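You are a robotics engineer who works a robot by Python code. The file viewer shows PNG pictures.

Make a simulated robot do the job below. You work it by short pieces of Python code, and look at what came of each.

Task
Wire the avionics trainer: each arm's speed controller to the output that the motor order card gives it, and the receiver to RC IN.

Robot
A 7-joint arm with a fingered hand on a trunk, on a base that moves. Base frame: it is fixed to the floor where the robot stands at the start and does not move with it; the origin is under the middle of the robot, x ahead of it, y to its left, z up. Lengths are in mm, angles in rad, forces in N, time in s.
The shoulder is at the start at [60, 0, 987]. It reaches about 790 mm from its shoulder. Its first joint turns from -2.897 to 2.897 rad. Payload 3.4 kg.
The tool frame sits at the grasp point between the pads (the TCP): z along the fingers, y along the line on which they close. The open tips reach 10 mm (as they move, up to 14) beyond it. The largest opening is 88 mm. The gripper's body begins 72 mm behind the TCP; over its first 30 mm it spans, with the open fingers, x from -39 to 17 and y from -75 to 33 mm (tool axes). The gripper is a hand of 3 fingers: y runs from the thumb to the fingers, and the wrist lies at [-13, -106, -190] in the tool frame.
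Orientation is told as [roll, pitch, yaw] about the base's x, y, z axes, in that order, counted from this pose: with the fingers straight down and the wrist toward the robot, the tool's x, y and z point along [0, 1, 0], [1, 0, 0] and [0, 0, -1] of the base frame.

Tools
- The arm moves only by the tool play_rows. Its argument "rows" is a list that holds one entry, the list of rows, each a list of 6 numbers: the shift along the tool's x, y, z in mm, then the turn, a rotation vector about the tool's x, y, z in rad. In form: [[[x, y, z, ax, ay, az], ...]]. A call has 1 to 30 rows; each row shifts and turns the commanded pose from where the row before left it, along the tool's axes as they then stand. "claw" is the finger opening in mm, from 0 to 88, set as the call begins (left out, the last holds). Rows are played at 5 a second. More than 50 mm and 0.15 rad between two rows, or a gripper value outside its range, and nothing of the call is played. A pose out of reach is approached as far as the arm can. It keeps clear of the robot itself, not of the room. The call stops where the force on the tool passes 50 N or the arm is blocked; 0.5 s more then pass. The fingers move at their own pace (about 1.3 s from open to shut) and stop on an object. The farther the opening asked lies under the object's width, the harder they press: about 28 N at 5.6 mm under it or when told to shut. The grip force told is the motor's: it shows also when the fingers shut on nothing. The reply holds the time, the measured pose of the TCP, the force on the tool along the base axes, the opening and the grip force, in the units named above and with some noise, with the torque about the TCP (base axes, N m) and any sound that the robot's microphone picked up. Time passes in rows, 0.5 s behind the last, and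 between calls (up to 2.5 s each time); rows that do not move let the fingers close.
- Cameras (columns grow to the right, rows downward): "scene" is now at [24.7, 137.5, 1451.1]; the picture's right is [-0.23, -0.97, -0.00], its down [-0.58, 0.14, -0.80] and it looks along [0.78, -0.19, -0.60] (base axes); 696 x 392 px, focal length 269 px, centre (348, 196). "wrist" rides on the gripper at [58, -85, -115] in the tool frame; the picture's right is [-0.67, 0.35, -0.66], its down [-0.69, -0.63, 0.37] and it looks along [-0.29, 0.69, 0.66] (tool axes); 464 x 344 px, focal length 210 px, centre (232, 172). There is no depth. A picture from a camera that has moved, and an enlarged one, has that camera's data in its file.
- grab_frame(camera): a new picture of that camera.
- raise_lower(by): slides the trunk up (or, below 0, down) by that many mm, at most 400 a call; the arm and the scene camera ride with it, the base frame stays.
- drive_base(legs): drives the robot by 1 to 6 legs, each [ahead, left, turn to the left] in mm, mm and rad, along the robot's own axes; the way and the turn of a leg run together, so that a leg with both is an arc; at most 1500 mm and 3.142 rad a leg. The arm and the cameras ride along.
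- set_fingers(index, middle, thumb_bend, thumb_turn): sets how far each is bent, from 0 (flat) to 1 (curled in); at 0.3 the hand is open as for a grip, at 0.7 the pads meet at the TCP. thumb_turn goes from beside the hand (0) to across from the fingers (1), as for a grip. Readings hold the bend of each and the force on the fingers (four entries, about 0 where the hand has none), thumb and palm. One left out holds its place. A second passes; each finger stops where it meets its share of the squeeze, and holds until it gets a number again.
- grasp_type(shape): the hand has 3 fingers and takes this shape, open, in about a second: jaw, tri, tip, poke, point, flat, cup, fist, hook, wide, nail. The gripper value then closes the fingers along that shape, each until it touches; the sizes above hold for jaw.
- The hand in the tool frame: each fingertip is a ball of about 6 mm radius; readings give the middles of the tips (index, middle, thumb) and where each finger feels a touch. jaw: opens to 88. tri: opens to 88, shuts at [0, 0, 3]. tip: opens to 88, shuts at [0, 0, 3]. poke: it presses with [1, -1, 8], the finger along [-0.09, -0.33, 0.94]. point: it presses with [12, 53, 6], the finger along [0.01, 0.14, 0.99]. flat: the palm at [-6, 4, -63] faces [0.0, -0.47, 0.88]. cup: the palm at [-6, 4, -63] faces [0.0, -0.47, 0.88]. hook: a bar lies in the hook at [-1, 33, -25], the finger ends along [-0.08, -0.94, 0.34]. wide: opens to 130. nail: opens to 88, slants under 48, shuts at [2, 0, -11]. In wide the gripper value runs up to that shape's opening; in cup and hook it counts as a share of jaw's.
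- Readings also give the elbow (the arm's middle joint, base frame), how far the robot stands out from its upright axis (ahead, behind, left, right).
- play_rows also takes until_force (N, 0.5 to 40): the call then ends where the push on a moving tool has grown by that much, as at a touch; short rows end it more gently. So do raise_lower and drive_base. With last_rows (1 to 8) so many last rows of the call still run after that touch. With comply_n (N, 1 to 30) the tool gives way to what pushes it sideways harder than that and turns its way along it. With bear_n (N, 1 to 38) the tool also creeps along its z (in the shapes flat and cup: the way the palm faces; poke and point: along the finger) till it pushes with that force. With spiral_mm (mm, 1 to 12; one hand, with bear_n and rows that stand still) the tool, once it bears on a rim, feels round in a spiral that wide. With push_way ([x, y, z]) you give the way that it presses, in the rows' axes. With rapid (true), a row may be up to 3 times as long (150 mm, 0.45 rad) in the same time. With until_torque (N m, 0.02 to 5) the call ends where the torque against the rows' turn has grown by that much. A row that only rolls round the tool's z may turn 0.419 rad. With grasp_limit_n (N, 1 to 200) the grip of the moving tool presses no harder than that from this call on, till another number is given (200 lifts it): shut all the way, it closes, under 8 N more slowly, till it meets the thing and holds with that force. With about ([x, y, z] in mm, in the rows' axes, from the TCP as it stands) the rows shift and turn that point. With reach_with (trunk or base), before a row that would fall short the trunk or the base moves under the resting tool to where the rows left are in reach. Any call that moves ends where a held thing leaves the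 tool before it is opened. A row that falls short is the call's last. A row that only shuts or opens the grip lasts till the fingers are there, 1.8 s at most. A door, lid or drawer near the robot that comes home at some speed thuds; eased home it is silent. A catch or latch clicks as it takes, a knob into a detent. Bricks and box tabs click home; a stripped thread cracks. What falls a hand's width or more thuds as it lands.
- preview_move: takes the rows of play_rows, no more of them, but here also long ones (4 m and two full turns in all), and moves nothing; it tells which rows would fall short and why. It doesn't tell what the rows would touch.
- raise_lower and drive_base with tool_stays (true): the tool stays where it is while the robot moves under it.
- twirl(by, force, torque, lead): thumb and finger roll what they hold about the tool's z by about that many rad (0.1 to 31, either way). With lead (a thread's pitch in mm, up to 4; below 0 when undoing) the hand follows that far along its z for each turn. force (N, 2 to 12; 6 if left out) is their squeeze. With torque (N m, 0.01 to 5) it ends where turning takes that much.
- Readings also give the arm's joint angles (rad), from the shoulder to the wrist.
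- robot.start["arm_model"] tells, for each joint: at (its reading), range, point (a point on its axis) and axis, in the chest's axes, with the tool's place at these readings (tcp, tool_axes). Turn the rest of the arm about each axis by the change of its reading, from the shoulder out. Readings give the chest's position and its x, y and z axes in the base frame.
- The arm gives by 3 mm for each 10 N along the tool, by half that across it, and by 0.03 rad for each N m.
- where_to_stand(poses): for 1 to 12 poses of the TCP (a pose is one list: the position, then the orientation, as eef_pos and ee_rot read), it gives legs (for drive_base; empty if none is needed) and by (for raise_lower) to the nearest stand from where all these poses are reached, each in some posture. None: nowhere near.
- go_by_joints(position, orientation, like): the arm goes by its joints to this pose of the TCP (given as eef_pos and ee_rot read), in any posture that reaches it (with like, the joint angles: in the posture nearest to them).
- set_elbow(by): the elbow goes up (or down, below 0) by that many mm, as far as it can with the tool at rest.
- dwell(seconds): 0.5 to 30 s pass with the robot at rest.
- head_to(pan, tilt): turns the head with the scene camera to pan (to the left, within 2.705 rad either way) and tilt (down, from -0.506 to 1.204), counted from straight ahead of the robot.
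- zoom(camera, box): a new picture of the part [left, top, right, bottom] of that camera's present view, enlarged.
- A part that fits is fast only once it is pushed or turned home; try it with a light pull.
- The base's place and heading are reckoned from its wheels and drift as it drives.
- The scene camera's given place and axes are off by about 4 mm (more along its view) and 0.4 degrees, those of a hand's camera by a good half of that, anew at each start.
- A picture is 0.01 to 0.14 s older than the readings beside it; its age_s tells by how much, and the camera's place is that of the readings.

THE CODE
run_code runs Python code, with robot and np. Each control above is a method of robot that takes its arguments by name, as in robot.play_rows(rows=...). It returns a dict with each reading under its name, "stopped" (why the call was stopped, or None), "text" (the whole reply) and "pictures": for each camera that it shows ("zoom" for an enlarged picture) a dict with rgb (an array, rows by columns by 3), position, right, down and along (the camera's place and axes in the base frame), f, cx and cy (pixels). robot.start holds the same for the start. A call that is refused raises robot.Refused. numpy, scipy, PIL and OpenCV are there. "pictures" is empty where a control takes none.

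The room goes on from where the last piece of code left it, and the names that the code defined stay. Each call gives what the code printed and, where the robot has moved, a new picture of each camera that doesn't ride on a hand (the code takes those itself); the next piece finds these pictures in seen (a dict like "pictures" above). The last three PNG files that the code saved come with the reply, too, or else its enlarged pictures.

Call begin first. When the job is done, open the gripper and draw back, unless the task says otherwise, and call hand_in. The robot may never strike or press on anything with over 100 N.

Request:
begin()

```text
The code runs in /workdir/runs/start0.
clock: 0.0
eef_pos: [373.7, -322.8, 1023.1]
ee_rot: [0.0, 0.001, 0.001]
force: [0.0, 0.5, -0.4]
moment: [0.0, -0.04, -0.04]
gripper_width: 87.4
grasp_force: 0.1
shape: jaw
bend: [0.3, 0.3, 0.3, 0.97]
finger forces: [0.0, 0.0, 0.0, 0.1, 0.1, 0.0]
fingertips: [[4.7, 49.5, 1.0], [-8.9, 50.0, 3.2], [-0.5, -49.4, 1.0]]
joint angles: [1.131, 0.192, 0.131, 1.562, 0.583, 1.086, -1.204]
elbow: [98.1, -73.1, 1235.6]
trunk travel left (down, up): [-460.0, 130.0]
robot x, y, heading: [-0.4, -2.0, 0.001]
stands out: [437.0, 245.0, 239.0, 383.0]
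chest position: [-0.9, -0.3, 986.7]
chest axes: [[1.0, 0.0, 0.0006], [0.0, 1.0, 0.0], [-0.0006, 0.0, 1.0]]
head pan, tilt: [-0.236, 0.646]
at 0 s; pictures: scene
```

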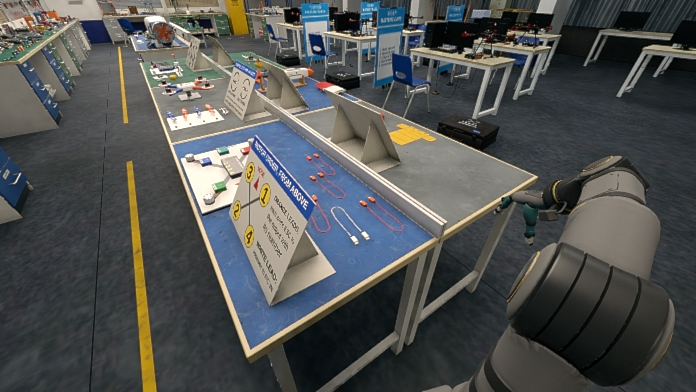

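```python
print(robot.start.keys())
for k,v in robot.start.items():
    if k!='pictures': print(k,v)
p=robot.start['pictures']['scene']
print({k:v for k,v in p.items() if k!='rgb'})
r=robot.zoom(camera='scene',box=[160,120,420,310])
r=robot.zoom(camera='scene',box=[220,130,330,290])
r=robot.zoom(camera='scene',box=[170,130,280,220])
```

```text
dict_keys(['stopped', 'text', 'clock', 'eef_pos', 'ee_rot', 'force', 'moment', 'gripper_width', 'grasp_force', 'shape', 'bend', 'finger forces', 'fingertips', 'joint angles', 'elbow', 'trunk travel left (down, up)', 'robot x, y, heading', 'stands out', 'chest position', 'chest axes', 'head pan, tilt', 'pictures', 'arm_model'])
stopped None
text clock: 0.0
eef_pos: [373.7, -322.8, 1023.1]
ee_rot: [0.0, 0.001, 0.001]
force: [0.0, 0.5, -0.4]
moment: [0.0, -0.04, -0.04]
gripper_width: 87.4
grasp_force: 0.1
shape: jaw
bend: [0.3, 0.3, 0.3, 0.97]
finger forces: [0.0, 0.0, 0.0, 0.1, 0.1, 0.0]
fingertips: [[4.7, 49.5, 1.0], [-8.9, 50.0, 3.2], [-0.5, -49.4, 1.0]]
joint angles: [1.131, 0.192, 0.131, 1.562, 0.583, 1.086, -1.204]
elbow: [98.1, -73.1, 1235.6]
trunk travel left (down, up): [-460.0, 130.0]
robot x, y, heading: [-0.4, -2.0, 0.001]
stands out: [437.0, 245.0, 239.0, 383.0]
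chest position: [-0.9, -0.3, 986.7]
chest axes: [[1.0, 0.0, 0.0006], [0.0, 1.0, 0.0], [-0.0006, 0.0, 1.0]]
head pan, tilt: [-0.236, 0.646]
clock 0.0
eef_pos [373.7, -322.8, 1023.1]
ee_rot [0.0, 0.001, 0.001]
force [0.0, 0.5, -0.4]
moment [0.0, -0.04, -0.04]
gripper_width 87.4
grasp_force 0.1
shape jaw
bend [0.3, 0.3, 0.3, 0.97]
finger forces [0.0, 0.0, 0.0, 0.1, 0.1, 0.0]
fingertips [[4.7, 49.5, 1.0], [-8.9, 50.0, 3.2], [-0.5, -49.4, 1.0]]
joint angles [1.131, 0.192, 0.131, 1.562, 0.583, 1.086, -1.204]
elbow [98.1, -73.1, 1235.6]
trunk travel left (down, up) [-460.0, 130.0]
robot x, y, heading [-0.4, -2.0, 0.001]
stands out [437.0, 245.0, 239.0, 383.0]
chest position [-0.9, -0.3, 986.7]
chest axes [[1.0, 0.0, 0.0006], [0.0, 1.0, 0.0], [-0.0006, 0.0, 1.0]]
head pan, tilt [-0.236, 0.646]
arm_model {'at': [1.1308, 0.19199, 0.13073, 1.56294, 0.58294, 1.08647, -1.2048], 'range': [[-2.86234, 2.86234], [-1.46608, 2.05949], [-2.56563, 2.56563], [0.03491, 2.56563], [-2.86234, 2.86234], [-2.00713, 2.00713], [-3.00197, 3.00197]], 'point': [[60.5, 0.0, -153.2], [60.5, 0.0, 0.3], [66.9, -13.5, 77.0], [100.1, -73.2, 249.4], [155.7, -161.0, 265.0], [268.3, -335.6, 226.7], [310.4, -335.6, 170.7]], 'axis': [[-0.0006, 0.0, -1.0], [0.9047, 0.426, -0.0005], [0.0818, -0.1726, 0.9816], [0.8425, 0.5382, 0.0244], [0.5331, -0.8263, -0.1816], [0.7461, 0.3579, 0.5615], [0.6013, 0.0, -0.799]], 'slides': [False, False, False, False, False, False, False], 'tcp': [374.1, -322.9, 36.8], 'tool_axes': [[0.0, 1.0, 0.0001], [1.0, 0.0, -0.0006], [-0.0006, 0.0001, -1.0]]}
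{'position': array([  24.7,  137.5, 1451.1]), 'right': array([-2.328e-01, -9.725e-01, -1.000e-04]), 'down': array([-0.5846,  0.14  , -0.7991]), 'along': array([ 0.7772, -0.186 , -0.6012]), 'f': 269.4, 'cx': 348.0, 'cy': 196.0, 'age_s': 0.039}
at 0 s; pictures: 002_zoom.png, 003_zoom.png, 004_zoom.png
```

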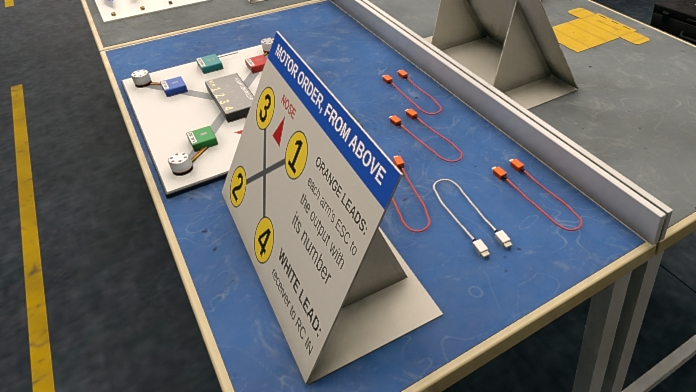

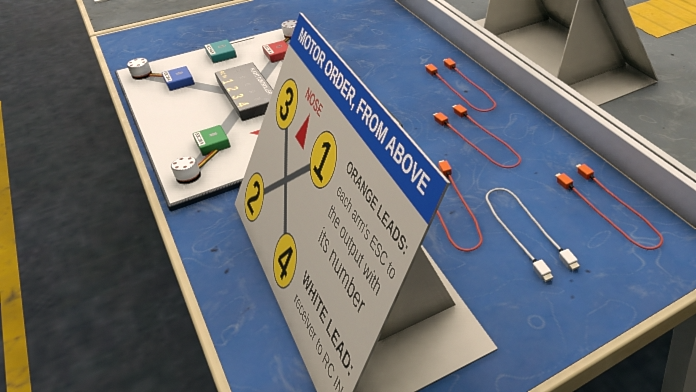

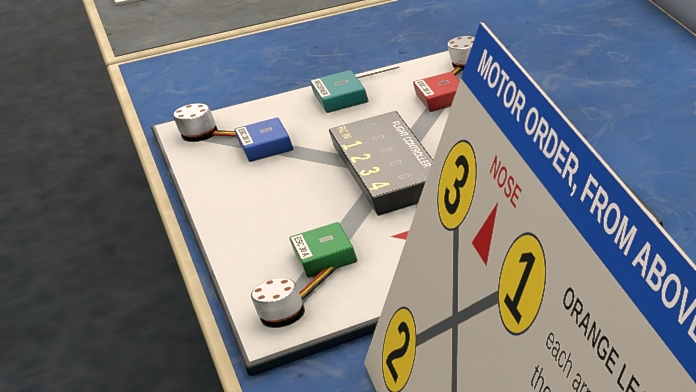

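```python
import numpy as np, cv2
from PIL import Image
from scipy.spatial.transform import Rotation as Rot
np.set_printoptions(precision=3,suppress=True)
def ray(p,u,v):
    d=np.array(p['along'])+np.array(p['right'])*(u-p['cx'])/p['f']+np.array(p['down'])*(v-p['cy'])/p['f']
    return np.array(p['position'],float),d/np.linalg.norm(d)
def hit(p,u,v,z):
    o,d=ray(p,u,v); return o+d*(z-o[2])/d[2]
def proj(p,X):
    X=np.array(X,float)-np.array(p['position']); z=X@np.array(p['along'])
    return np.array([p['cx']+p['f']*(X@np.array(p['right']))/z,p['cy']+p['f']*(X@np.array(p['down']))/z]).T
def tri(obs):
    A=np.zeros((3,3));b=np.zeros(3)
    for p,u,v in obs:
        o,d=ray(p,u,v);M=np.eye(3)-np.outer(d,d);A+=M;b+=M@o
    X=np.linalg.solve(A,b)
    return X,[np.round(proj(p,X)-[u,v],1) for p,u,v in obs]
p0=robot.start['pictures']['scene']
for z in (700,750,800,850):
    print(z,[hit(p0,*q,z).round() for q in [(248,354),(171,143),(440,238),(537,178),(200,213),(180,158)]])
print('floor',[hit(p0,*q,0).round() for q in [(150,390),(130,162),(126,122),(120,47),(398,352),(472,291)]])
r=robot.zoom(camera='scene',box=[200,220,520,392])
```

```text
700 [array([390., 318., 700.]), array([1793.,  857.,  700.]), array([ 652., -376.,  700.]), array([  920., -1066.,   700.]), array([1026.,  549.,  700.]), array([1570.,  754.,  700.])]
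750 [array([366., 306., 750.]), array([1675.,  809.,  750.]), array([ 611., -342.,  750.]), array([ 860., -986.,  750.]), array([959., 522., 750.]), array([1467.,  713.,  750.])]
800 [array([342., 294., 800.]), array([1558.,  761.,  800.]), array([ 569., -308.,  800.]), array([ 801., -905.,  800.]), array([892., 494., 800.]), array([1364.,  672.,  800.])]
850 [array([317., 282., 850.]), array([1440.,  714.,  850.]), array([ 527., -274.,  850.]), array([ 741., -825.,  850.]), array([826., 467., 850.]), array([1261.,  631.,  850.])]
floor [array([675., 914.,   0.]), array([3040., 1829.,    0.]), array([4320., 2331.,    0.]), array([11856.,  5240.,     0.]), array([ 564., -252.,    0.]), array([ 787., -823.,    0.])]
at 0 s; pictures: 005_zoom.png
```

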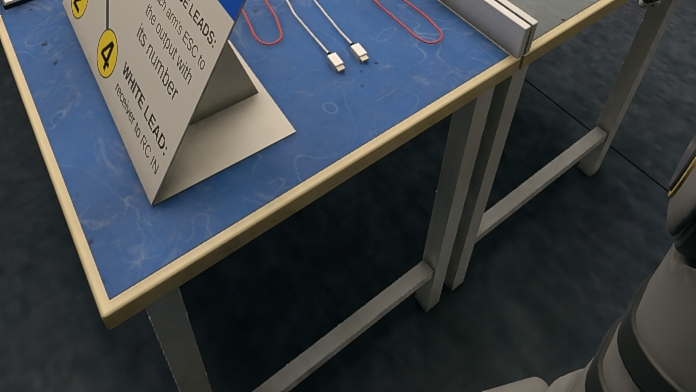

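```python
def save(p,name): Image.fromarray(p['rgb']).save(name)
r=robot.head_to(pan=1.2,tilt=0.8)
a=robot.grab_frame(camera='scene')['pictures']['scene']; save(a,'a.png')
r=robot.head_to(pan=0.4,tilt=1.1)
b=robot.grab_frame(camera='scene')['pictures']['scene']; save(b,'b.png')
w=robot.grab_frame(camera='wrist')['pictures']['wrist']; save(w,'w.png')
print(r['text'])
```

```text
clock: 3.5
eef_pos: [373.7, -322.8, 1023.1]
ee_rot: [0.0, 0.001, 0.001]
force: [0.1, 0.3, 0.6]
moment: [0.01, 0.02, 0.01]
gripper_width: 87.4
grasp_force: 0.0
shape: jaw
bend: [0.3, 0.3, 0.3, 0.97]
finger forces: [0.0, 0.1, 0.0, 0.0, 0.0, 0.1]
fingertips: [[4.7, 49.5, 1.0], [-8.9, 50.0, 3.2], [-0.5, -49.4, 1.0]]
joint angles: [1.131, 0.192, 0.131, 1.562, 0.583, 1.086, -1.204]
elbow: [98.1, -73.1, 1235.6]
trunk travel left (down, up): [-460.0, 130.0]
robot x, y, heading: [-0.4, -2.0, 0.001]
stands out: [437.0, 245.0, 258.0, 383.0]
chest position: [-0.9, -0.3, 986.7]
chest axes: [[1.0, 0.0, 0.0006], [0.0, 1.0, 0.0], [-0.0006, 0.0, 1.0]]
head pan, tilt: [0.398, 1.1]
at 3 s; pictures: scene, a.png, b.png, w.png
```

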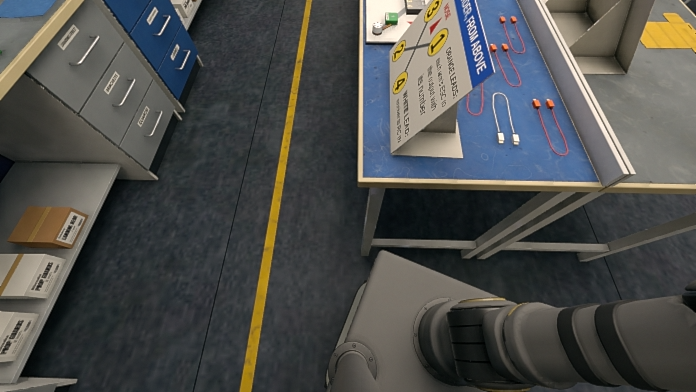

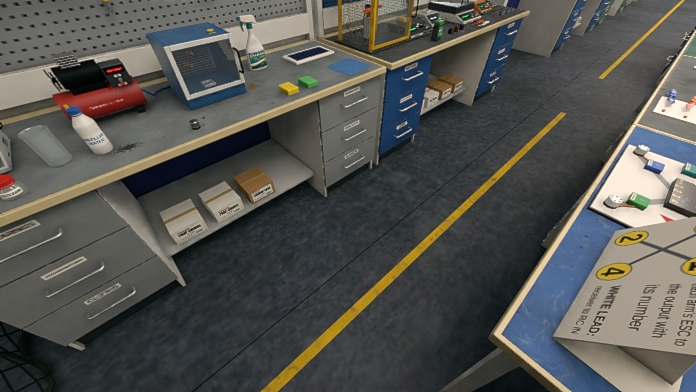

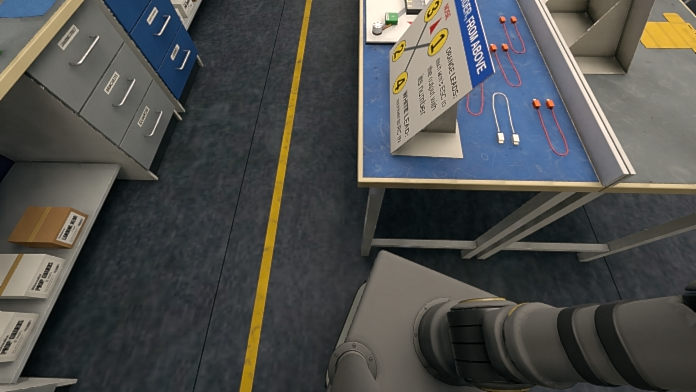

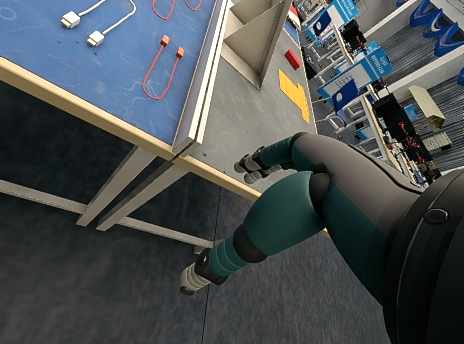

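```python
print(tri([(p0,440,238),(b,607,183),(w,175,153)]))
print(tri([(p0,365,236),(b,517,138),(w,94,39)]))
print(tri([(p0,355,239),(b,501,138),(w,69,20)]))
for q in [(325,197),(185,286),(378,165),(75,348)]: print('bench foot',hit(a,*q,0))
print(hit(b,157,180,0),hit(b,358,180,750),hit(b,360,0,750))
print(tri([(p0,256,136),(a,690,230)]))
print('card top',tri([(p0,317,203),(b,495,72)]))
for q in [(391,153),(463,157)]: print(hit(b,*q,750))
print({k:v for k,v in w.items() if k!='rgb'})
```

```text
(array([ 539.436, -278.004,  839.883]), [array([-1.3, -0.8]), array([0.4, 3.6]), array([ 1.6, -2.1])])
(array([599.526, -54.569, 839.269]), [array([-0.2, -0.1]), array([-0.9,  2.5]), array([ 2.5, -2.6])])
(array([589.161, -17.881, 839.109]), [array([-0.6,  1.3]), array([0.6, 1.1]), array([ 2.8, -2.3])])
bench foot [ 314.637 1592.728    0.   ]
bench foot [-632.725 1213.716    0.   ]
bench foot [ 844.33  1788.207    0.   ]
bench foot [-1115.715  1064.552    -0.   ]
[ 314.577 1576.943    0.   ] [370.143 308.138 750.   ] [1228.724  643.004  750.   ]
(array([  -8.07 ,  184.963, 1445.833]), [array([ 425.4, -199.7]), array([-678.7, -216. ])])
card top (array([ 518.569,   94.76 , 1063.214]), [array([-0.6, -0.4]), array([0.4, 0.9])])
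[496.601 251.384 750.   ]
[566.452  47.683 750.   ]
{'position': array([ 289. , -263.6, 1138.2]), 'right': array([ 0.347, -0.67 ,  0.656]), 'down': array([-0.628, -0.686, -0.368]), 'along': array([ 0.696, -0.284, -0.659]), 'f': 209.9, 'cx': 232.0, 'cy': 172.0, 'age_s': 0.055}
at 3 s; pictures: none, as the robot has not moved
```

```python
r=robot.raise_lower(by=110); print(r['eef_pos'],r['stopped'])
th=0.369
U=np.array([np.cos(th),np.sin(th)]);N=np.array([-np.sin(th),np.cos(th)])
t=-80*U+720*N
r=robot.drive_base(legs=[[t[0],t[1],0],[0,0,-1.202]]); print(r['text'])
r=robot.head_to(pan=0.9,tilt=0.7)
```

```text
[372.4, -322.7, 1134.4] None
clock: 12.2
eef_pos: [-494.4, 169.7, 1133.2]
ee_rot: [-0.002, -0.001, -1.182]
force: [0.5, -0.1, -0.9]
moment: [-0.04, 0.0, -0.04]
gripper_width: 87.5
grasp_force: 0.0
shape: jaw
bend: [0.3, 0.3, 0.3, 0.97]
finger forces: [0.1, 0.0, 0.1, 0.1, 0.0, 0.0]
fingertips: [[4.7, 49.5, 1.0], [-8.9, 50.0, 3.2], [-0.5, -49.4, 1.0]]
joint angles: [1.133, 0.194, 0.131, 1.564, 0.585, 1.086, -1.206]
elbow: [-366.7, 514.5, 1344.8]
trunk travel left (down, up): [-571.0, 19.0]
robot x, y, heading: [-336.0, 637.2, -1.184]
stands out: [437.0, 271.0, 258.0, 383.0]
chest position: [-337.9, 637.5, 1097.0]
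chest axes: [[0.3793, -0.9253, 0.0006], [0.9253, 0.3793, 0.0], [-0.0002, 0.0005, 1.0]]
head pan, tilt: [0.398, 1.1]
at 14 s; pictures: scene
```

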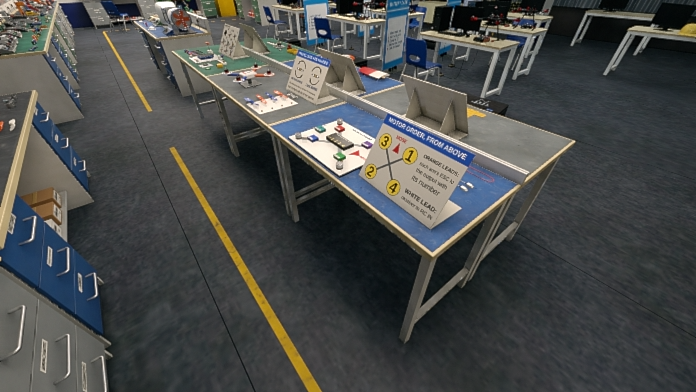

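```python
def pose_base(r): return np.array(r['robot x, y, heading'])
def goto_base(r,xy,h,**k):
    x,y,hh=pose_base(r); d=np.array(xy)-[x,y]
    a_=d@[np.cos(hh),np.sin(hh)]; l_=d@[-np.sin(hh),np.cos(hh)]
    legs=[[float(a_),float(l_),0.]]
    if abs(h-hh)>0.005: legs.append([0,0,float(h-hh)])
    return robot.drive_base(legs=legs,**k)
r=goto_base(r,1100*U+620*N,-1.202); print(r['text'])
r=robot.head_to(pan=0.0,tilt=0.85)
```

```text
clock: 20.0
eef_pos: [651.2, 522.7, 1134.7]
ee_rot: [0.0, -0.002, -1.189]
force: [-0.7, 0.2, 0.1]
moment: [0.02, -0.02, 0.0]
gripper_width: 87.5
grasp_force: 0.0
shape: jaw
bend: [0.3, 0.3, 0.3, 0.97]
finger forces: [0.0, 0.0, 0.0, 0.0, 0.1, 0.0]
fingertips: [[4.7, 49.5, 1.0], [-8.9, 50.0, 3.2], [-0.5, -49.4, 1.0]]
joint angles: [1.133, 0.192, 0.131, 1.564, 0.585, 1.084, -1.206]
elbow: [781.4, 868.2, 1348.6]
trunk travel left (down, up): [-571.0, 19.0]
robot x, y, heading: [813.2, 988.5, -1.185]
stands out: [437.0, 269.0, 281.0, 382.0]
chest position: [810.9, 989.0, 1096.9]
chest axes: [[0.373, -0.9278, 0.0006], [0.9278, 0.373, -0.0004], [0.0001, 0.0007, 1.0]]
head pan, tilt: [0.899, 0.7]
at 22 s; pictures: scene
```

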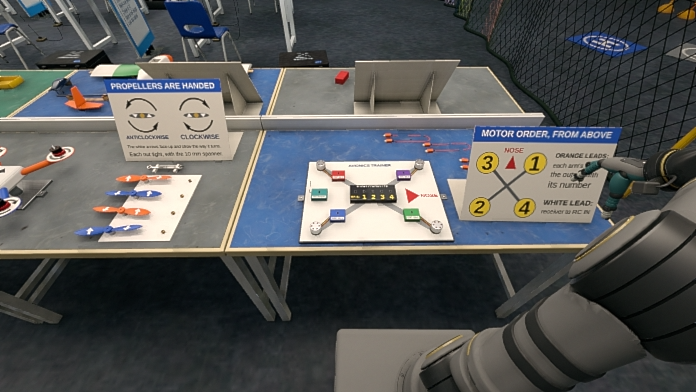

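```python
s1=seen['scene']
print({k:v for k,v in s1.items() if k!='rgb'})
z1=robot.zoom(camera='scene',box=[290,150,470,250])['pictures']['zoom']
z2=robot.zoom(camera='scene',box=[370,120,490,190])['pictures']['zoom']
z3=robot.zoom(camera='scene',box=[450,120,640,230])['pictures']['zoom']
for q in [(226,250),(570,250),(264,131),(300,241),(453,240),(430,162),(309,162)]: print(q,hit(s1,*q,835))
```

```text
{'position': array([ 964.2, 1030.4, 1544.4]), 'right': array([-0.927, -0.374,  0.   ]), 'down': array([-0.282,  0.697, -0.659]), 'along': array([ 0.247, -0.611, -0.752]), 'f': 269.4, 'cx': 348.0, 'cy': 196.0, 'age_s': 0.029}
(226, 250) [1453.84   788.218  835.   ]
(570, 250) [503.876 404.523 835.   ]
(264, 131) [1686.638  237.586  835.   ]
(300, 241) [1264.516  678.216  835.   ]
(453, 240) [831.694 499.565 835.   ]
(430, 162) [964.326 167.847 835.   ]
(309, 162) [1406.052  346.262  835.   ]
at 22 s; pictures: 019_zoom.png, 020_zoom.png, 021_zoom.png
```

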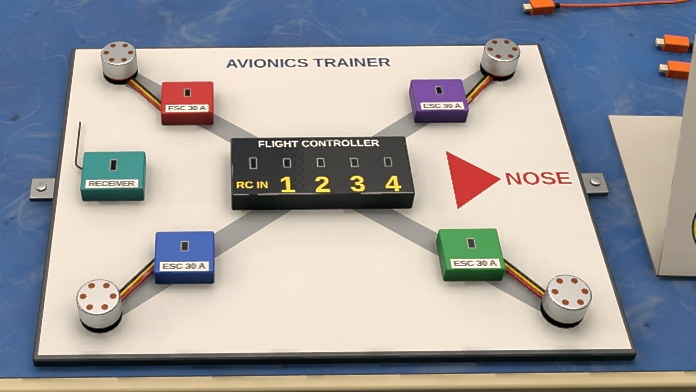

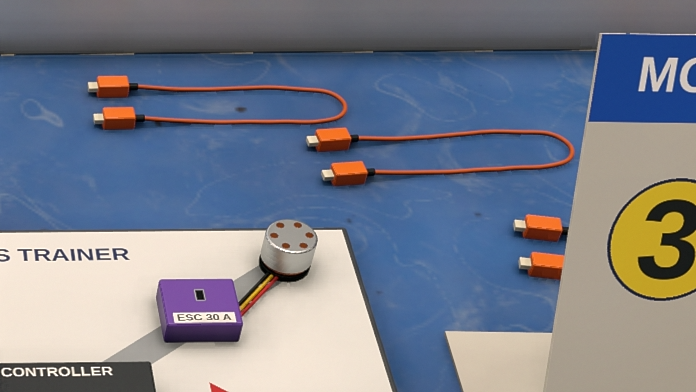

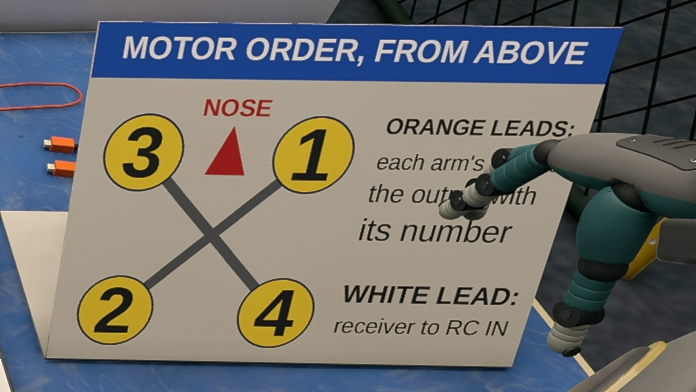

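```python
r=robot.head_to(pan=-0.5,tilt=1.2)
s2=robot.grab_frame(camera='scene')['pictures']['scene']
w=robot.grab_frame(camera='wrist')['pictures']['wrist']; save(w,'w.png')
print({k:v for k,v in s2.items() if k!='rgb'})
print(robot.zoom.__doc__)
print([m for m in dir(robot) if not m.startswith('_')])
```

```text
{'position': array([ 928.1, 1047.4, 1520.7]), 'right': array([-0.993,  0.116, -0.   ]), 'down': array([ 0.108,  0.925, -0.364]), 'along': array([-0.042, -0.362, -0.931]), 'f': 269.4, 'cx': 348.0, 'cy': 196.0, 'age_s': 0.028}
None
['Refused', 'start']
at 23 s; pictures: scene, w.png
```

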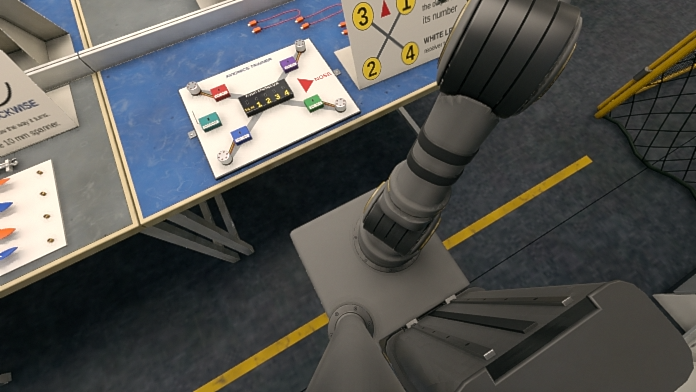

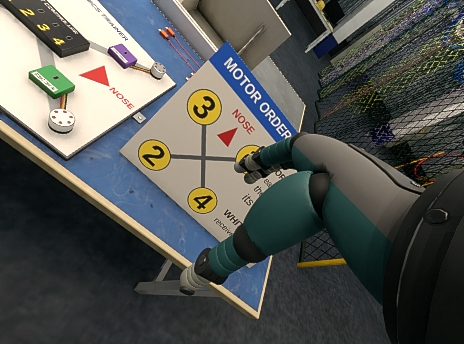

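```python
def to_robot(r,X):
    return np.array(r['chest axes'])@(np.array(X)-np.array(r['chest position']))
print(r['chest position'],r['chest axes'])
for z in (700,750,800,850):
    print(z,[to_robot(r,hit(s2,*q,z)).round() for q in [(388,240),(290,232),(470,285)]], [to_robot(r,hit(s1,*q,z)).round() for q in [(336,330),(474,330)]])
print(tri([(s1,336,330),(s2,290,232)]))
# board corner (front right top), green motor top
print(tri([(s1,436,226),(s2,341,103),(w,61,117)]))
print(tri([(s1,453,241),(s2,360,114),(w,67,157)]))
for q in [(226,250),(570,250)]: print(to_robot(r,hit(s1,*q,835)))
```

```text
[810.5, 988.8, 1096.9] [[0.3732, -0.9277, 0.0006], [0.9277, 0.3732, 0.0], [-0.0002, 0.0005, 1.0]]
700 [array([  85.,  -61., -397.]), array([ 252.,  193., -397.]), array([-141., -200., -397.])] [array([ 241.,  193., -397.]), array([ 242., -207., -397.])]
750 [array([  79.,  -49., -347.]), array([ 236.,  190., -347.]), array([-133., -180., -347.])] [array([ 228.,  191., -347.]), array([ 229., -186., -347.])]
800 [array([  74.,  -38., -297.]), array([ 220.,  186., -297.]), array([-125., -160., -297.])] [array([ 215.,  189., -297.]), array([ 216., -164., -297.])]
850 [array([  68.,  -26., -247.]), array([ 204.,  182., -247.]), array([-117., -140., -247.])] [array([ 202.,  187., -247.]), array([ 202., -142., -247.])]
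(array([1059.341,  866.344,  838.858]), [array([ 1. , -0.6]), array([-0.6,  0.9])])
(array([888.866, 496.098, 871.287]), [array([1.3, 0.6]), array([-1.2,  0.3]), array([ 0.5, -0.3])])
(array([831.029, 509.534, 837.664]), [array([0. , 1.2]), array([-0.9, -1.6]), array([-0.4,  1.1])])
[ 426.017  521.97  -262.129]
[ 427.444 -502.508 -262.131]
at 23 s; pictures: none, as the robot has not moved
```

```python
R0=np.array([[0,1,0],[1,0,0],[0,0,-1.]]).T
def rpy2R(e): return Rot.from_euler('xyz',e).as_matrix()@R0
def R2rpy(R): return Rot.from_matrix(R@R0.T).as_euler('xyz')
def Rx(a): return Rot.from_rotvec([a,0,0]).as_matrix()
def Ry(a): return Rot.from_rotvec([0,a,0]).as_matrix()
def Rz(a): return Rot.from_rotvec([0,0,a]).as_matrix()
AM=robot.start['arm_model']
q_at=np.array(AM['at']);QR=np.array(AM['range']);AP=np.array(AM['point']);AX=np.array(AM['axis']);AX/=np.linalg.norm(AX,axis=1)[:,None]
T_tcp=np.array(AM['tcp']);T_R=np.array(AM['tool_axes']).T
def rod(a,t):
    K=np.array([[0,-a[2],a[1]],[a[2],0,-a[0]],[-a[1],a[0],0]]);return np.eye(3)+np.sin(t)*K+(1-np.cos(t))*K@K
def fk(q):
    R=np.eye(3);t=np.zeros(3);P=[];A=[]
    for i in range(7):
        P.append(R@AP[i]+t);A.append(R@AX[i])
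        Ri=rod(AX[i],q[i]-q_at[i]);t=t+R@(AP[i]-Ri@AP[i]);R=R@Ri
    return R@T_tcp+t,R@T_R,np.array(P),np.array(A)
def ik(p,R,q0,it=80,marg=0.05):
    q=np.array(q0,float)
    for k in range(it):
        pp,RR,P,A=fk(q)
        e=np.r_[(p-pp)/300,Rot.from_matrix(R@RR.T).as_rotvec()]
        if np.linalg.norm(e)<1e-3: return q,True
        J=np.r_[np.cross(A,pp-P).T/300,A.T]
        dq=J.T@np.linalg.solve(J@J.T+0.003*np.eye(6),e)
        m=np.abs(dq).max()
        if m>0.3:dq*=0.3/m
        q=np.clip(q+dq,QR[:,0]+marg,QR[:,1]-marg)
    return q,False
S={}
def call(name,**k):
    r=getattr(robot,name)(**k)
    if 'eef_pos' in r: S['r']=r
    if r.get('stopped'): print('STOPPED',name,r['stopped'])
    return r
r=call('drive_base',legs=[[155,0,0]]); print(r['text'])
r=call('head_to',pan=-0.25,tilt=0.95)
```

```text
clock: 24.6
eef_pos: [710.4, 375.0, 1133.0]
ee_rot: [0.0, -0.001, -1.188]
force: [-0.6, 0.2, 0.5]
moment: [-0.01, 0.01, 0.0]
gripper_width: 87.5
grasp_force: 0.1
shape: jaw
bend: [0.3, 0.3, 0.3, 0.97]
finger forces: [0.0, 0.0, 0.0, 0.0, 0.0, 0.1]
fingertips: [[4.7, 49.5, 1.0], [-8.9, 50.0, 3.2], [-0.5, -49.4, 1.0]]
joint angles: [1.131, 0.192, 0.131, 1.564, 0.585, 1.084, -1.206]
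elbow: [838.7, 721.4, 1350.0]
trunk travel left (down, up): [-571.0, 19.0]
robot x, y, heading: [869.2, 842.5, -1.183]
stands out: [437.0, 279.0, 277.0, 383.0]
chest position: [868.6, 841.8, 1097.5]
chest axes: [[0.3744, -0.9272, 0.0003], [0.9272, 0.3744, 0.0], [-0.0001, 0.0003, 1.0]]
head pan, tilt: [-0.499, 1.199]
at 26 s; pictures: scene
```

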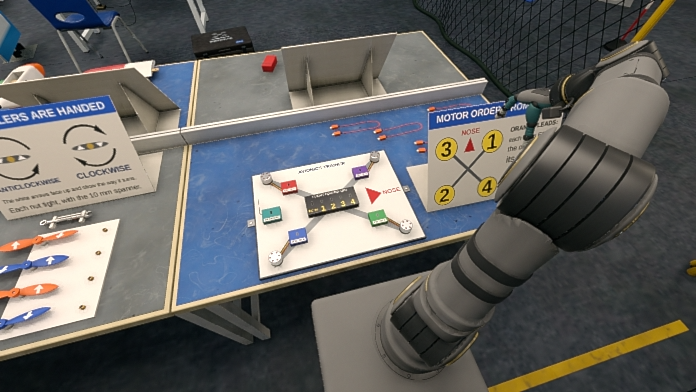

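```python
W={'o':np.array([868.6,841.8,0]),'R':Rz(-1.187)}
def b2w(X): return W['R'].T@(np.array(X,float)-W['o'])
def w2b(X): return W['R']@np.array(X,float)+W['o']
def picW(p):
    q=dict(p);q['position']=b2w(p['position'])
    for k in('right','down','along'): q[k]=W['R'].T@np.array(p[k])
    return q
def cur(r=None):
    r=r or S['r']; return b2w(r['eef_pos']),W['R'].T@rpy2R(r['ee_rot'])
def grab(cam,name=None):
    p=picW(robot.grab_frame(camera=cam)['pictures'][cam])
    if name: save(p,name)
    return p
def zoom(cam,box,name=None):
    p=picW(robot.zoom(camera=cam,box=[float(x) for x in box])['pictures']['zoom'])
    if name: save(p,name)
    return p
s3=picW(seen['scene'])
z3a=zoom('scene',[245,150,425,290])
z3b=zoom('scene',[320,100,440,170])
print(cur())
for n,q,z in [('A1',(333,127),830),('A2',(335,134),830),('B1',(377,130),830),('B2',(380,137),830),('C1',(418,143),830),('C2',(420,150),830),('E',(431,110),830),('FC',(332,203),860),('edge',(172,311),825),('edge',(480,229),825),('cardTL',(428,112),1055),('cardBL',(428,211),825),('divider',(187,143),825),('divider',(420,110),825)]:
    print(n,hit(s3,*q,z))
```

```text
(array([ 373.157, -321.517, 1133.1  ]), array([[ 0.001,  1.   ,  0.002],
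       [ 1.   , -0.001, -0.   ],
       [ 0.   ,  0.002, -1.   ]]))
A1 [841.479 -10.309 830.   ]
A2 [799.688  -9.008 830.   ]
B1 [ 781.566 -173.532  830.   ]
B2 [ 740.549 -172.348  830.   ]
C1 [ 673.891 -300.449  830.   ]
C2 [ 637.689 -293.051  830.   ]
E [ 844.916 -431.167  830.   ]
FC [467.104  73.984 860.   ]
edge [271.57  525.977 825.   ]
edge [ 289.623 -338.144  825.   ]
cardTL [ 572.924 -237.253 1055.   ]
cardBL [ 387.012 -213.916  825.   ]
divider [894.752 544.069 825.   ]
divider [ 862.287 -390.253  825.   ]
at 26 s; pictures: 029_zoom.png, 030_zoom.png
```

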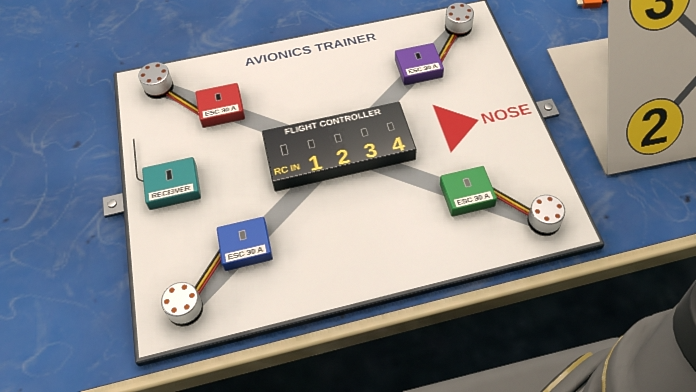

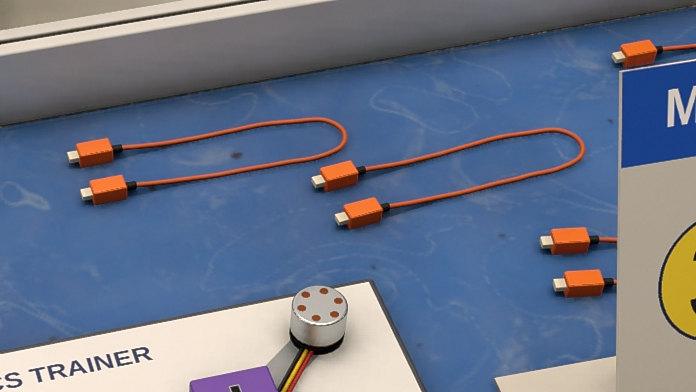

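```python
from scipy.spatial.transform import Slerp
def rows_between(p0,Ra,p1,Rb,step=40,astep=0.12,n=None):
    rv=Rot.from_matrix(Ra.T@Rb).as_rotvec()
    n=n or int(max(1,np.ceil(np.linalg.norm(p1-p0)/step),np.ceil(np.linalg.norm(rv)/astep)))
    rows=[];Rc=Ra.copy();dR=Rot.from_rotvec(rv/n).as_matrix()
    for i in range(n):
        rows.append([float(x) for x in np.r_[Rc.T@(p1-p0)/n,rv/n]]);Rc=Rc@dR
    return rows
def path_rows(wps,step=40,astep=0.12,start=None):
    p,R=start or cur();rows=[]
    for p1,R1 in wps:
        p1=p if p1 is None else np.array(p1,float);R1=R if R1 is None else R1
        rows+=rows_between(p,R,p1,R1,step,astep);p,R=p1,R1
    return rows
def play(rows,**k):
    r=None
    for i in range(0,len(rows),30):
        r=call('play_rows',rows=[rows[i:i+30]],**k)
        if r.get('stopped'): break
    return r
def move(p=None,R=None,step=40,astep=0.12,hold=1,**k):
    return play(path_rows([(p,R)],step,astep)+[[0.]*6]*hold,**k)
def st(r=None):
    r=r or S['r'];p,R=cur(r)
    print('p',p.round(1),'rpy',np.degrees(R2rpy(R)).round(1),'F',(W['R'].T@np.array(r['force'])).round(1),'w',r['gripper_width'],'g',r['grasp_force'],'q',r['joint angles'],'elb',b2w(r['elbow']).round(),'chest',round(r['chest position'][2]))
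def E(r,p,y): return rpy2R(np.radians([r,p,y]))
pw=robot.start
CAMp=rpy2R(robot.start['ee_rot']).T@(np.array([289.,-263.6,1138.2])-np.array(robot.start['eef_pos']))
r=move([430,40,1130],E(0,0,0)); st()
for sh in ['tri','nail','tip']:
    r=call('grasp_type',shape=sh);print(sh,r['fingertips'],r['bend'],r['gripper_width'])
    for c in (40,14):
        r=play([[0.]*6]*5,claw=c);print('  ',c,r['fingertips'],r['bend'],r['gripper_width'])
w=grab('wrist','w.png')
p,R=cur();print(R.T@(w['position']-p),R.T@w['right'],R.T@w['down'],R.T@w['along'])
```

```text
p [ 430.7   40.3 1132.8] rpy [ 0.  -0.1 -0.1] F [-0.4  0.1  0.4] w 87.5 g 0.2 q [0.892, -0.463, 0.77, 2.087, 0.518, 0.784, -0.328] elb [  20.   90. 1340.] chest 1097
tri [[7.3, 48.8, 2.3], [-7.1, 50.3, 3.6], [-0.5, -49.4, 1.0]] [0.31, 0.3, 0.3, 0.97] 86.0
   40 [[7.3, 26.5, 2.5], [-6.9, 25.9, 2.4], [0.8, -27.3, 2.2]] [0.52, 0.52, 0.51, 1.0] 40.1
   14 [[6.3, 13.5, 2.7], [-7.2, 12.5, 4.2], [-0.4, -13.7, 1.6]] [0.64, 0.64, 0.64, 1.0] 13.9
nail [[1.1, 47.6, 2.0], [-8.6, -4.5, -36.2], [-0.3, -48.7, 1.5]] [0.32, 0.9, 0.33, 0.97] 77.1
   40 [[0.2, 26.1, -11.8], [-7.7, -3.0, -39.0], [0.1, -25.3, -11.5]] [0.6, 0.93, 0.38, 1.0] 40.3
   14 [[2.1, 13.4, -11.1], [-7.4, -3.1, -39.3], [2.2, -13.3, -12.5]] [0.72, 0.93, 0.5, 1.0] 13.9
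tip [[0.6, 46.9, 3.7], [-8.3, -2.8, -39.6], [0.8, -48.6, 2.7]] [0.32, 0.93, 0.34, 0.97] 79.6
   40 [[0.1, 26.0, 2.9], [-7.4, -3.4, -39.8], [0.2, -27.2, 3.1]] [0.52, 0.93, 0.53, 1.0] 39.1
   14 [[0.2, 13.9, 2.8], [-7.4, -3.4, -39.8], [0.0, -13.0, 3.0]] [0.64, 0.93, 0.66, 1.0] 12.6
[  60.899  -84.883 -115.47 ] [-0.669  0.35  -0.655] [-0.687 -0.629  0.365] [-0.284  0.694  0.661]
at 45 s; pictures: scene, w.png
```

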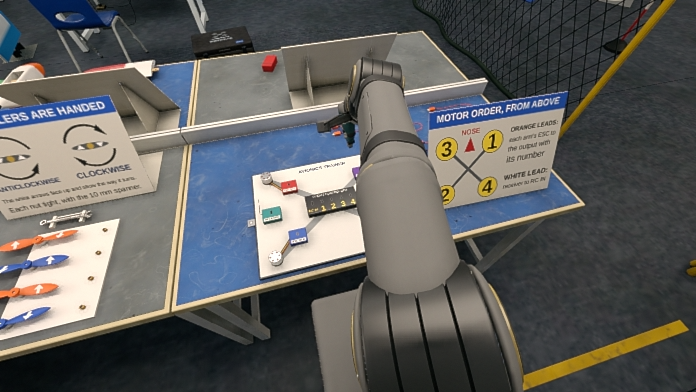

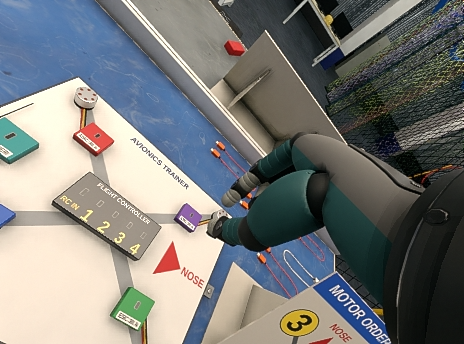

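```python
def ortho(p,c,half=(40,40),res=0.15,ex=(0,-1,0),ey=(-1,0,0),grid=10):
    c=np.array(c,float);nx=int(2*half[0]/res);ny=int(2*half[1]/res)
    xs=(np.arange(nx)+.5-nx/2)*res;ys=(np.arange(ny)+.5-ny/2)*res
    X=c+xs[None,:,None]*np.array(ex)+ys[:,None,None]*np.array(ey)
    uv=proj(p,X.reshape(-1,3)).reshape(ny,nx,2).astype(np.float32)-0.5
    im=cv2.remap(p['rgb'],uv[...,0],uv[...,1],cv2.INTER_CUBIC)
    if grid:
        for g in np.arange(-50,51)*grid:
            x=int(round(nx/2+g/res));y=int(round(ny/2+g/res));L=14 if g==0 else 6
            if 0<=x<nx: cv2.line(im,(x,0),(x,L),(0,255,255),1);cv2.line(im,(x,ny-L),(x,ny),(0,255,255),1)
            if 0<=y<ny: cv2.line(im,(0,y),(L,y),(0,255,255),1);cv2.line(im,(nx-L,y),(nx,y),(0,255,255),1)
    return im
def zoom_at(cam,X,k=6,base=None,name=None):
    base=base or grab(cam);u,v=proj(base,X);H,Wd=base['rgb'].shape[:2]
    hw,hh=Wd/k/2,H/k/2;u=np.clip(u,hw,Wd-hw);v=np.clip(v,hh,H-hh)
    return zoom(cam,[u-hw,v-hh,u+hw,v+hh],name)
def mosaic(ims,name,cols=None):
    cols=cols or len(ims);h=max(i.shape[0] for i in ims);w_=max(i.shape[1] for i in ims)
    rows=int(np.ceil(len(ims)/cols));M=np.zeros((rows*(h+4),cols*(w_+4),3),np.uint8)
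    for k,i in enumerate(ims): M[k//cols*(h+4):k//cols*(h+4)+i.shape[0],k%cols*(w_+4):k%cols*(w_+4)+i.shape[1]]=i
    Image.fromarray(M).save(name)
r=move([490,10,930],E(0,15,0),hold=3);st()
w1=grab('wrist','w.png')
f1=zoom_at('wrist',[467,74,860],2,w1,'z.png')
f1b=zoom_at('wrist',[467,74,860],6,w1,'z2.png')
print({k:v for k,v in f1b.items() if k!='rgb'},f1b['rgb'].shape)
```

```text
p [492.2  10.1 927.5] rpy [-0.  15.2  0.1] F [-0.1  0.1  0.2] w 12.6 g 0.0 q [0.712, 0.524, 0.819, 1.939, -0.742, 0.546, 0.552] elb [ 192.  -79. 1311.] chest 1097
{'position': array([ 439.887,   70.733, 1061.6  ]), 'right': array([ 0.512, -0.668,  0.541]), 'down': array([-0.702, -0.688, -0.186]), 'along': array([ 0.496, -0.284, -0.82 ]), 'f': 1258.0, 'cx': 920.2, 'cy': 57.2, 'age_s': 0.051} (344, 464, 3)
at 47 s; pictures: scene, w.png, z.png, z2.png
```

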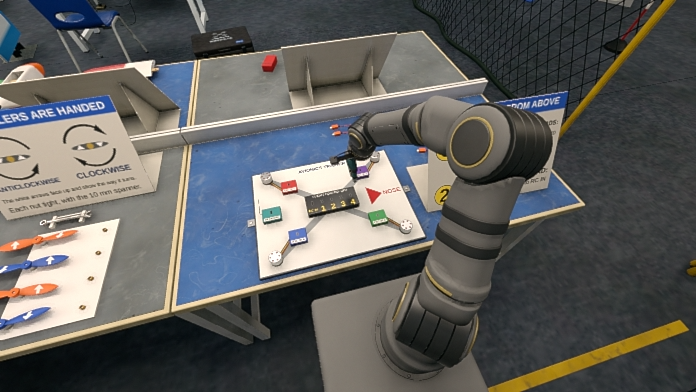

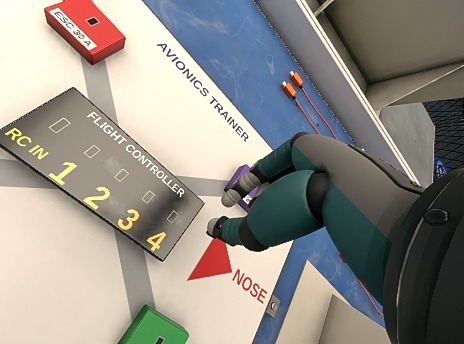

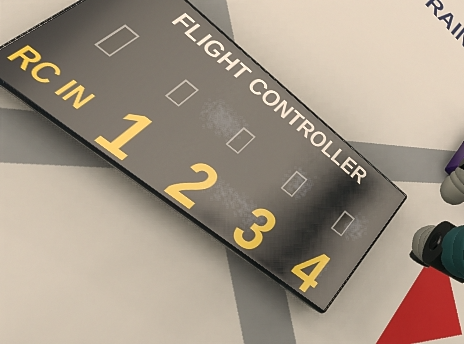

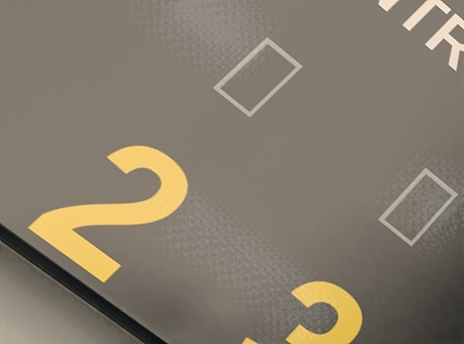

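```python
SK0={'RC':(478,133,860),'1':(478,103,860),'2':(478,73,860),'3':(478,43,860),'4':(478,13,860)}
for n,q in [('red',(220,100)),('pur',(419,61)),('grn',(467,183)),('blu',(243,235)),('rx',(169,175)),('RC',(284,150)),('1',(311,144)),('2',(337,138)),('3',(364,132)),('4',(390,127))]:
    SK0[n]=hit(z3a,*q,855)
print(SK0)
views=[]
def shoot(names,cam='wrist',k=4):
    b_=grab(cam);H,Wd=b_['rgb'].shape[:2];out={}
    for n in names:
        u,v=proj(b_,SK0[n])
        if 10<u<Wd-10 and 10<v<H-10: out[n]=zoom_at(cam,SK0[n],k,b_)
    views.append((b_,out));return out
names=list(SK0)
shoot(names)
for P,Rr in [([560,130,930],E(0,10,0)),([440,200,930],E(0,10,0)),([400,60,930],E(0,10,0)),([450,-60,930],E(0,10,0))]:
    move(P,Rr,hold=3);st();shoot(names)
shoot(names,'scene',6)
ims=[]
for b_,o in views:
    for n in names:
        ims.append(ortho(o[n],SK0[n],(15,15),0.25) if n in o else np.zeros((120,120,3),np.uint8))
mosaic(ims,'m.png',10);print(names)
```

```text
{'RC': array([483.402, 132.694, 855.   ]), '1': array([483.93 , 102.637, 855.   ]), '2': array([484.736,  73.31 , 855.   ]), '3': array([485.277,  42.575, 855.   ]), '4': array([484.769,  12.915, 855.   ]), 'red': array([569.665, 191.78 , 855.   ]), 'pur': array([569.893, -44.799, 855.   ]), 'grn': array([393.949, -47.681, 855.   ]), 'blu': array([391.254, 190.64 , 855.   ]), 'rx': array([481.925, 256.976, 855.   ])}
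p [558.7 127.6 928.4] rpy [ 0.2  9.9 -0. ] F [ 0.4 -0.4 -0.7] w 12.6 g 0.1 q [0.23, 0.693, 0.644, 1.627, -0.909, 0.623, 0.88] elb [ 245.  -23. 1279.] chest 1098
p [438.6 201.8 932. ] rpy [-0.3 10.3  0.1] F [-0.1  0.1  0.3] w 12.6 g 0.0 q [0.044, 0.407, 0.661, 2.025, -0.981, 0.585, 1.312] elb [ 187.   17. 1325.] chest 1098
p [400.1  59.8 929.5] rpy [0.  9.8 0.1] F [-0.6  0.3  0.6] w 12.6 g 0.1 q [0.522, 0.093, 0.702, 2.396, -0.579, 0.243, 0.695] elb [ 115.   -5. 1353.] chest 1098
p [449.9 -59.9 929.4] rpy [ 0.1  9.9 -0.2] F [0.8 1.3 0.1] w 12.6 g 0.1 q [0.983, 0.335, 0.815, 2.168, -0.445, 0.3, 0.148] elb [ 140.  -76. 1338.] chest 1097
['RC', '1', '2', '3', '4', 'red', 'pur', 'grn', 'blu', 'rx']
at 54 s; pictures: scene, m.png
```

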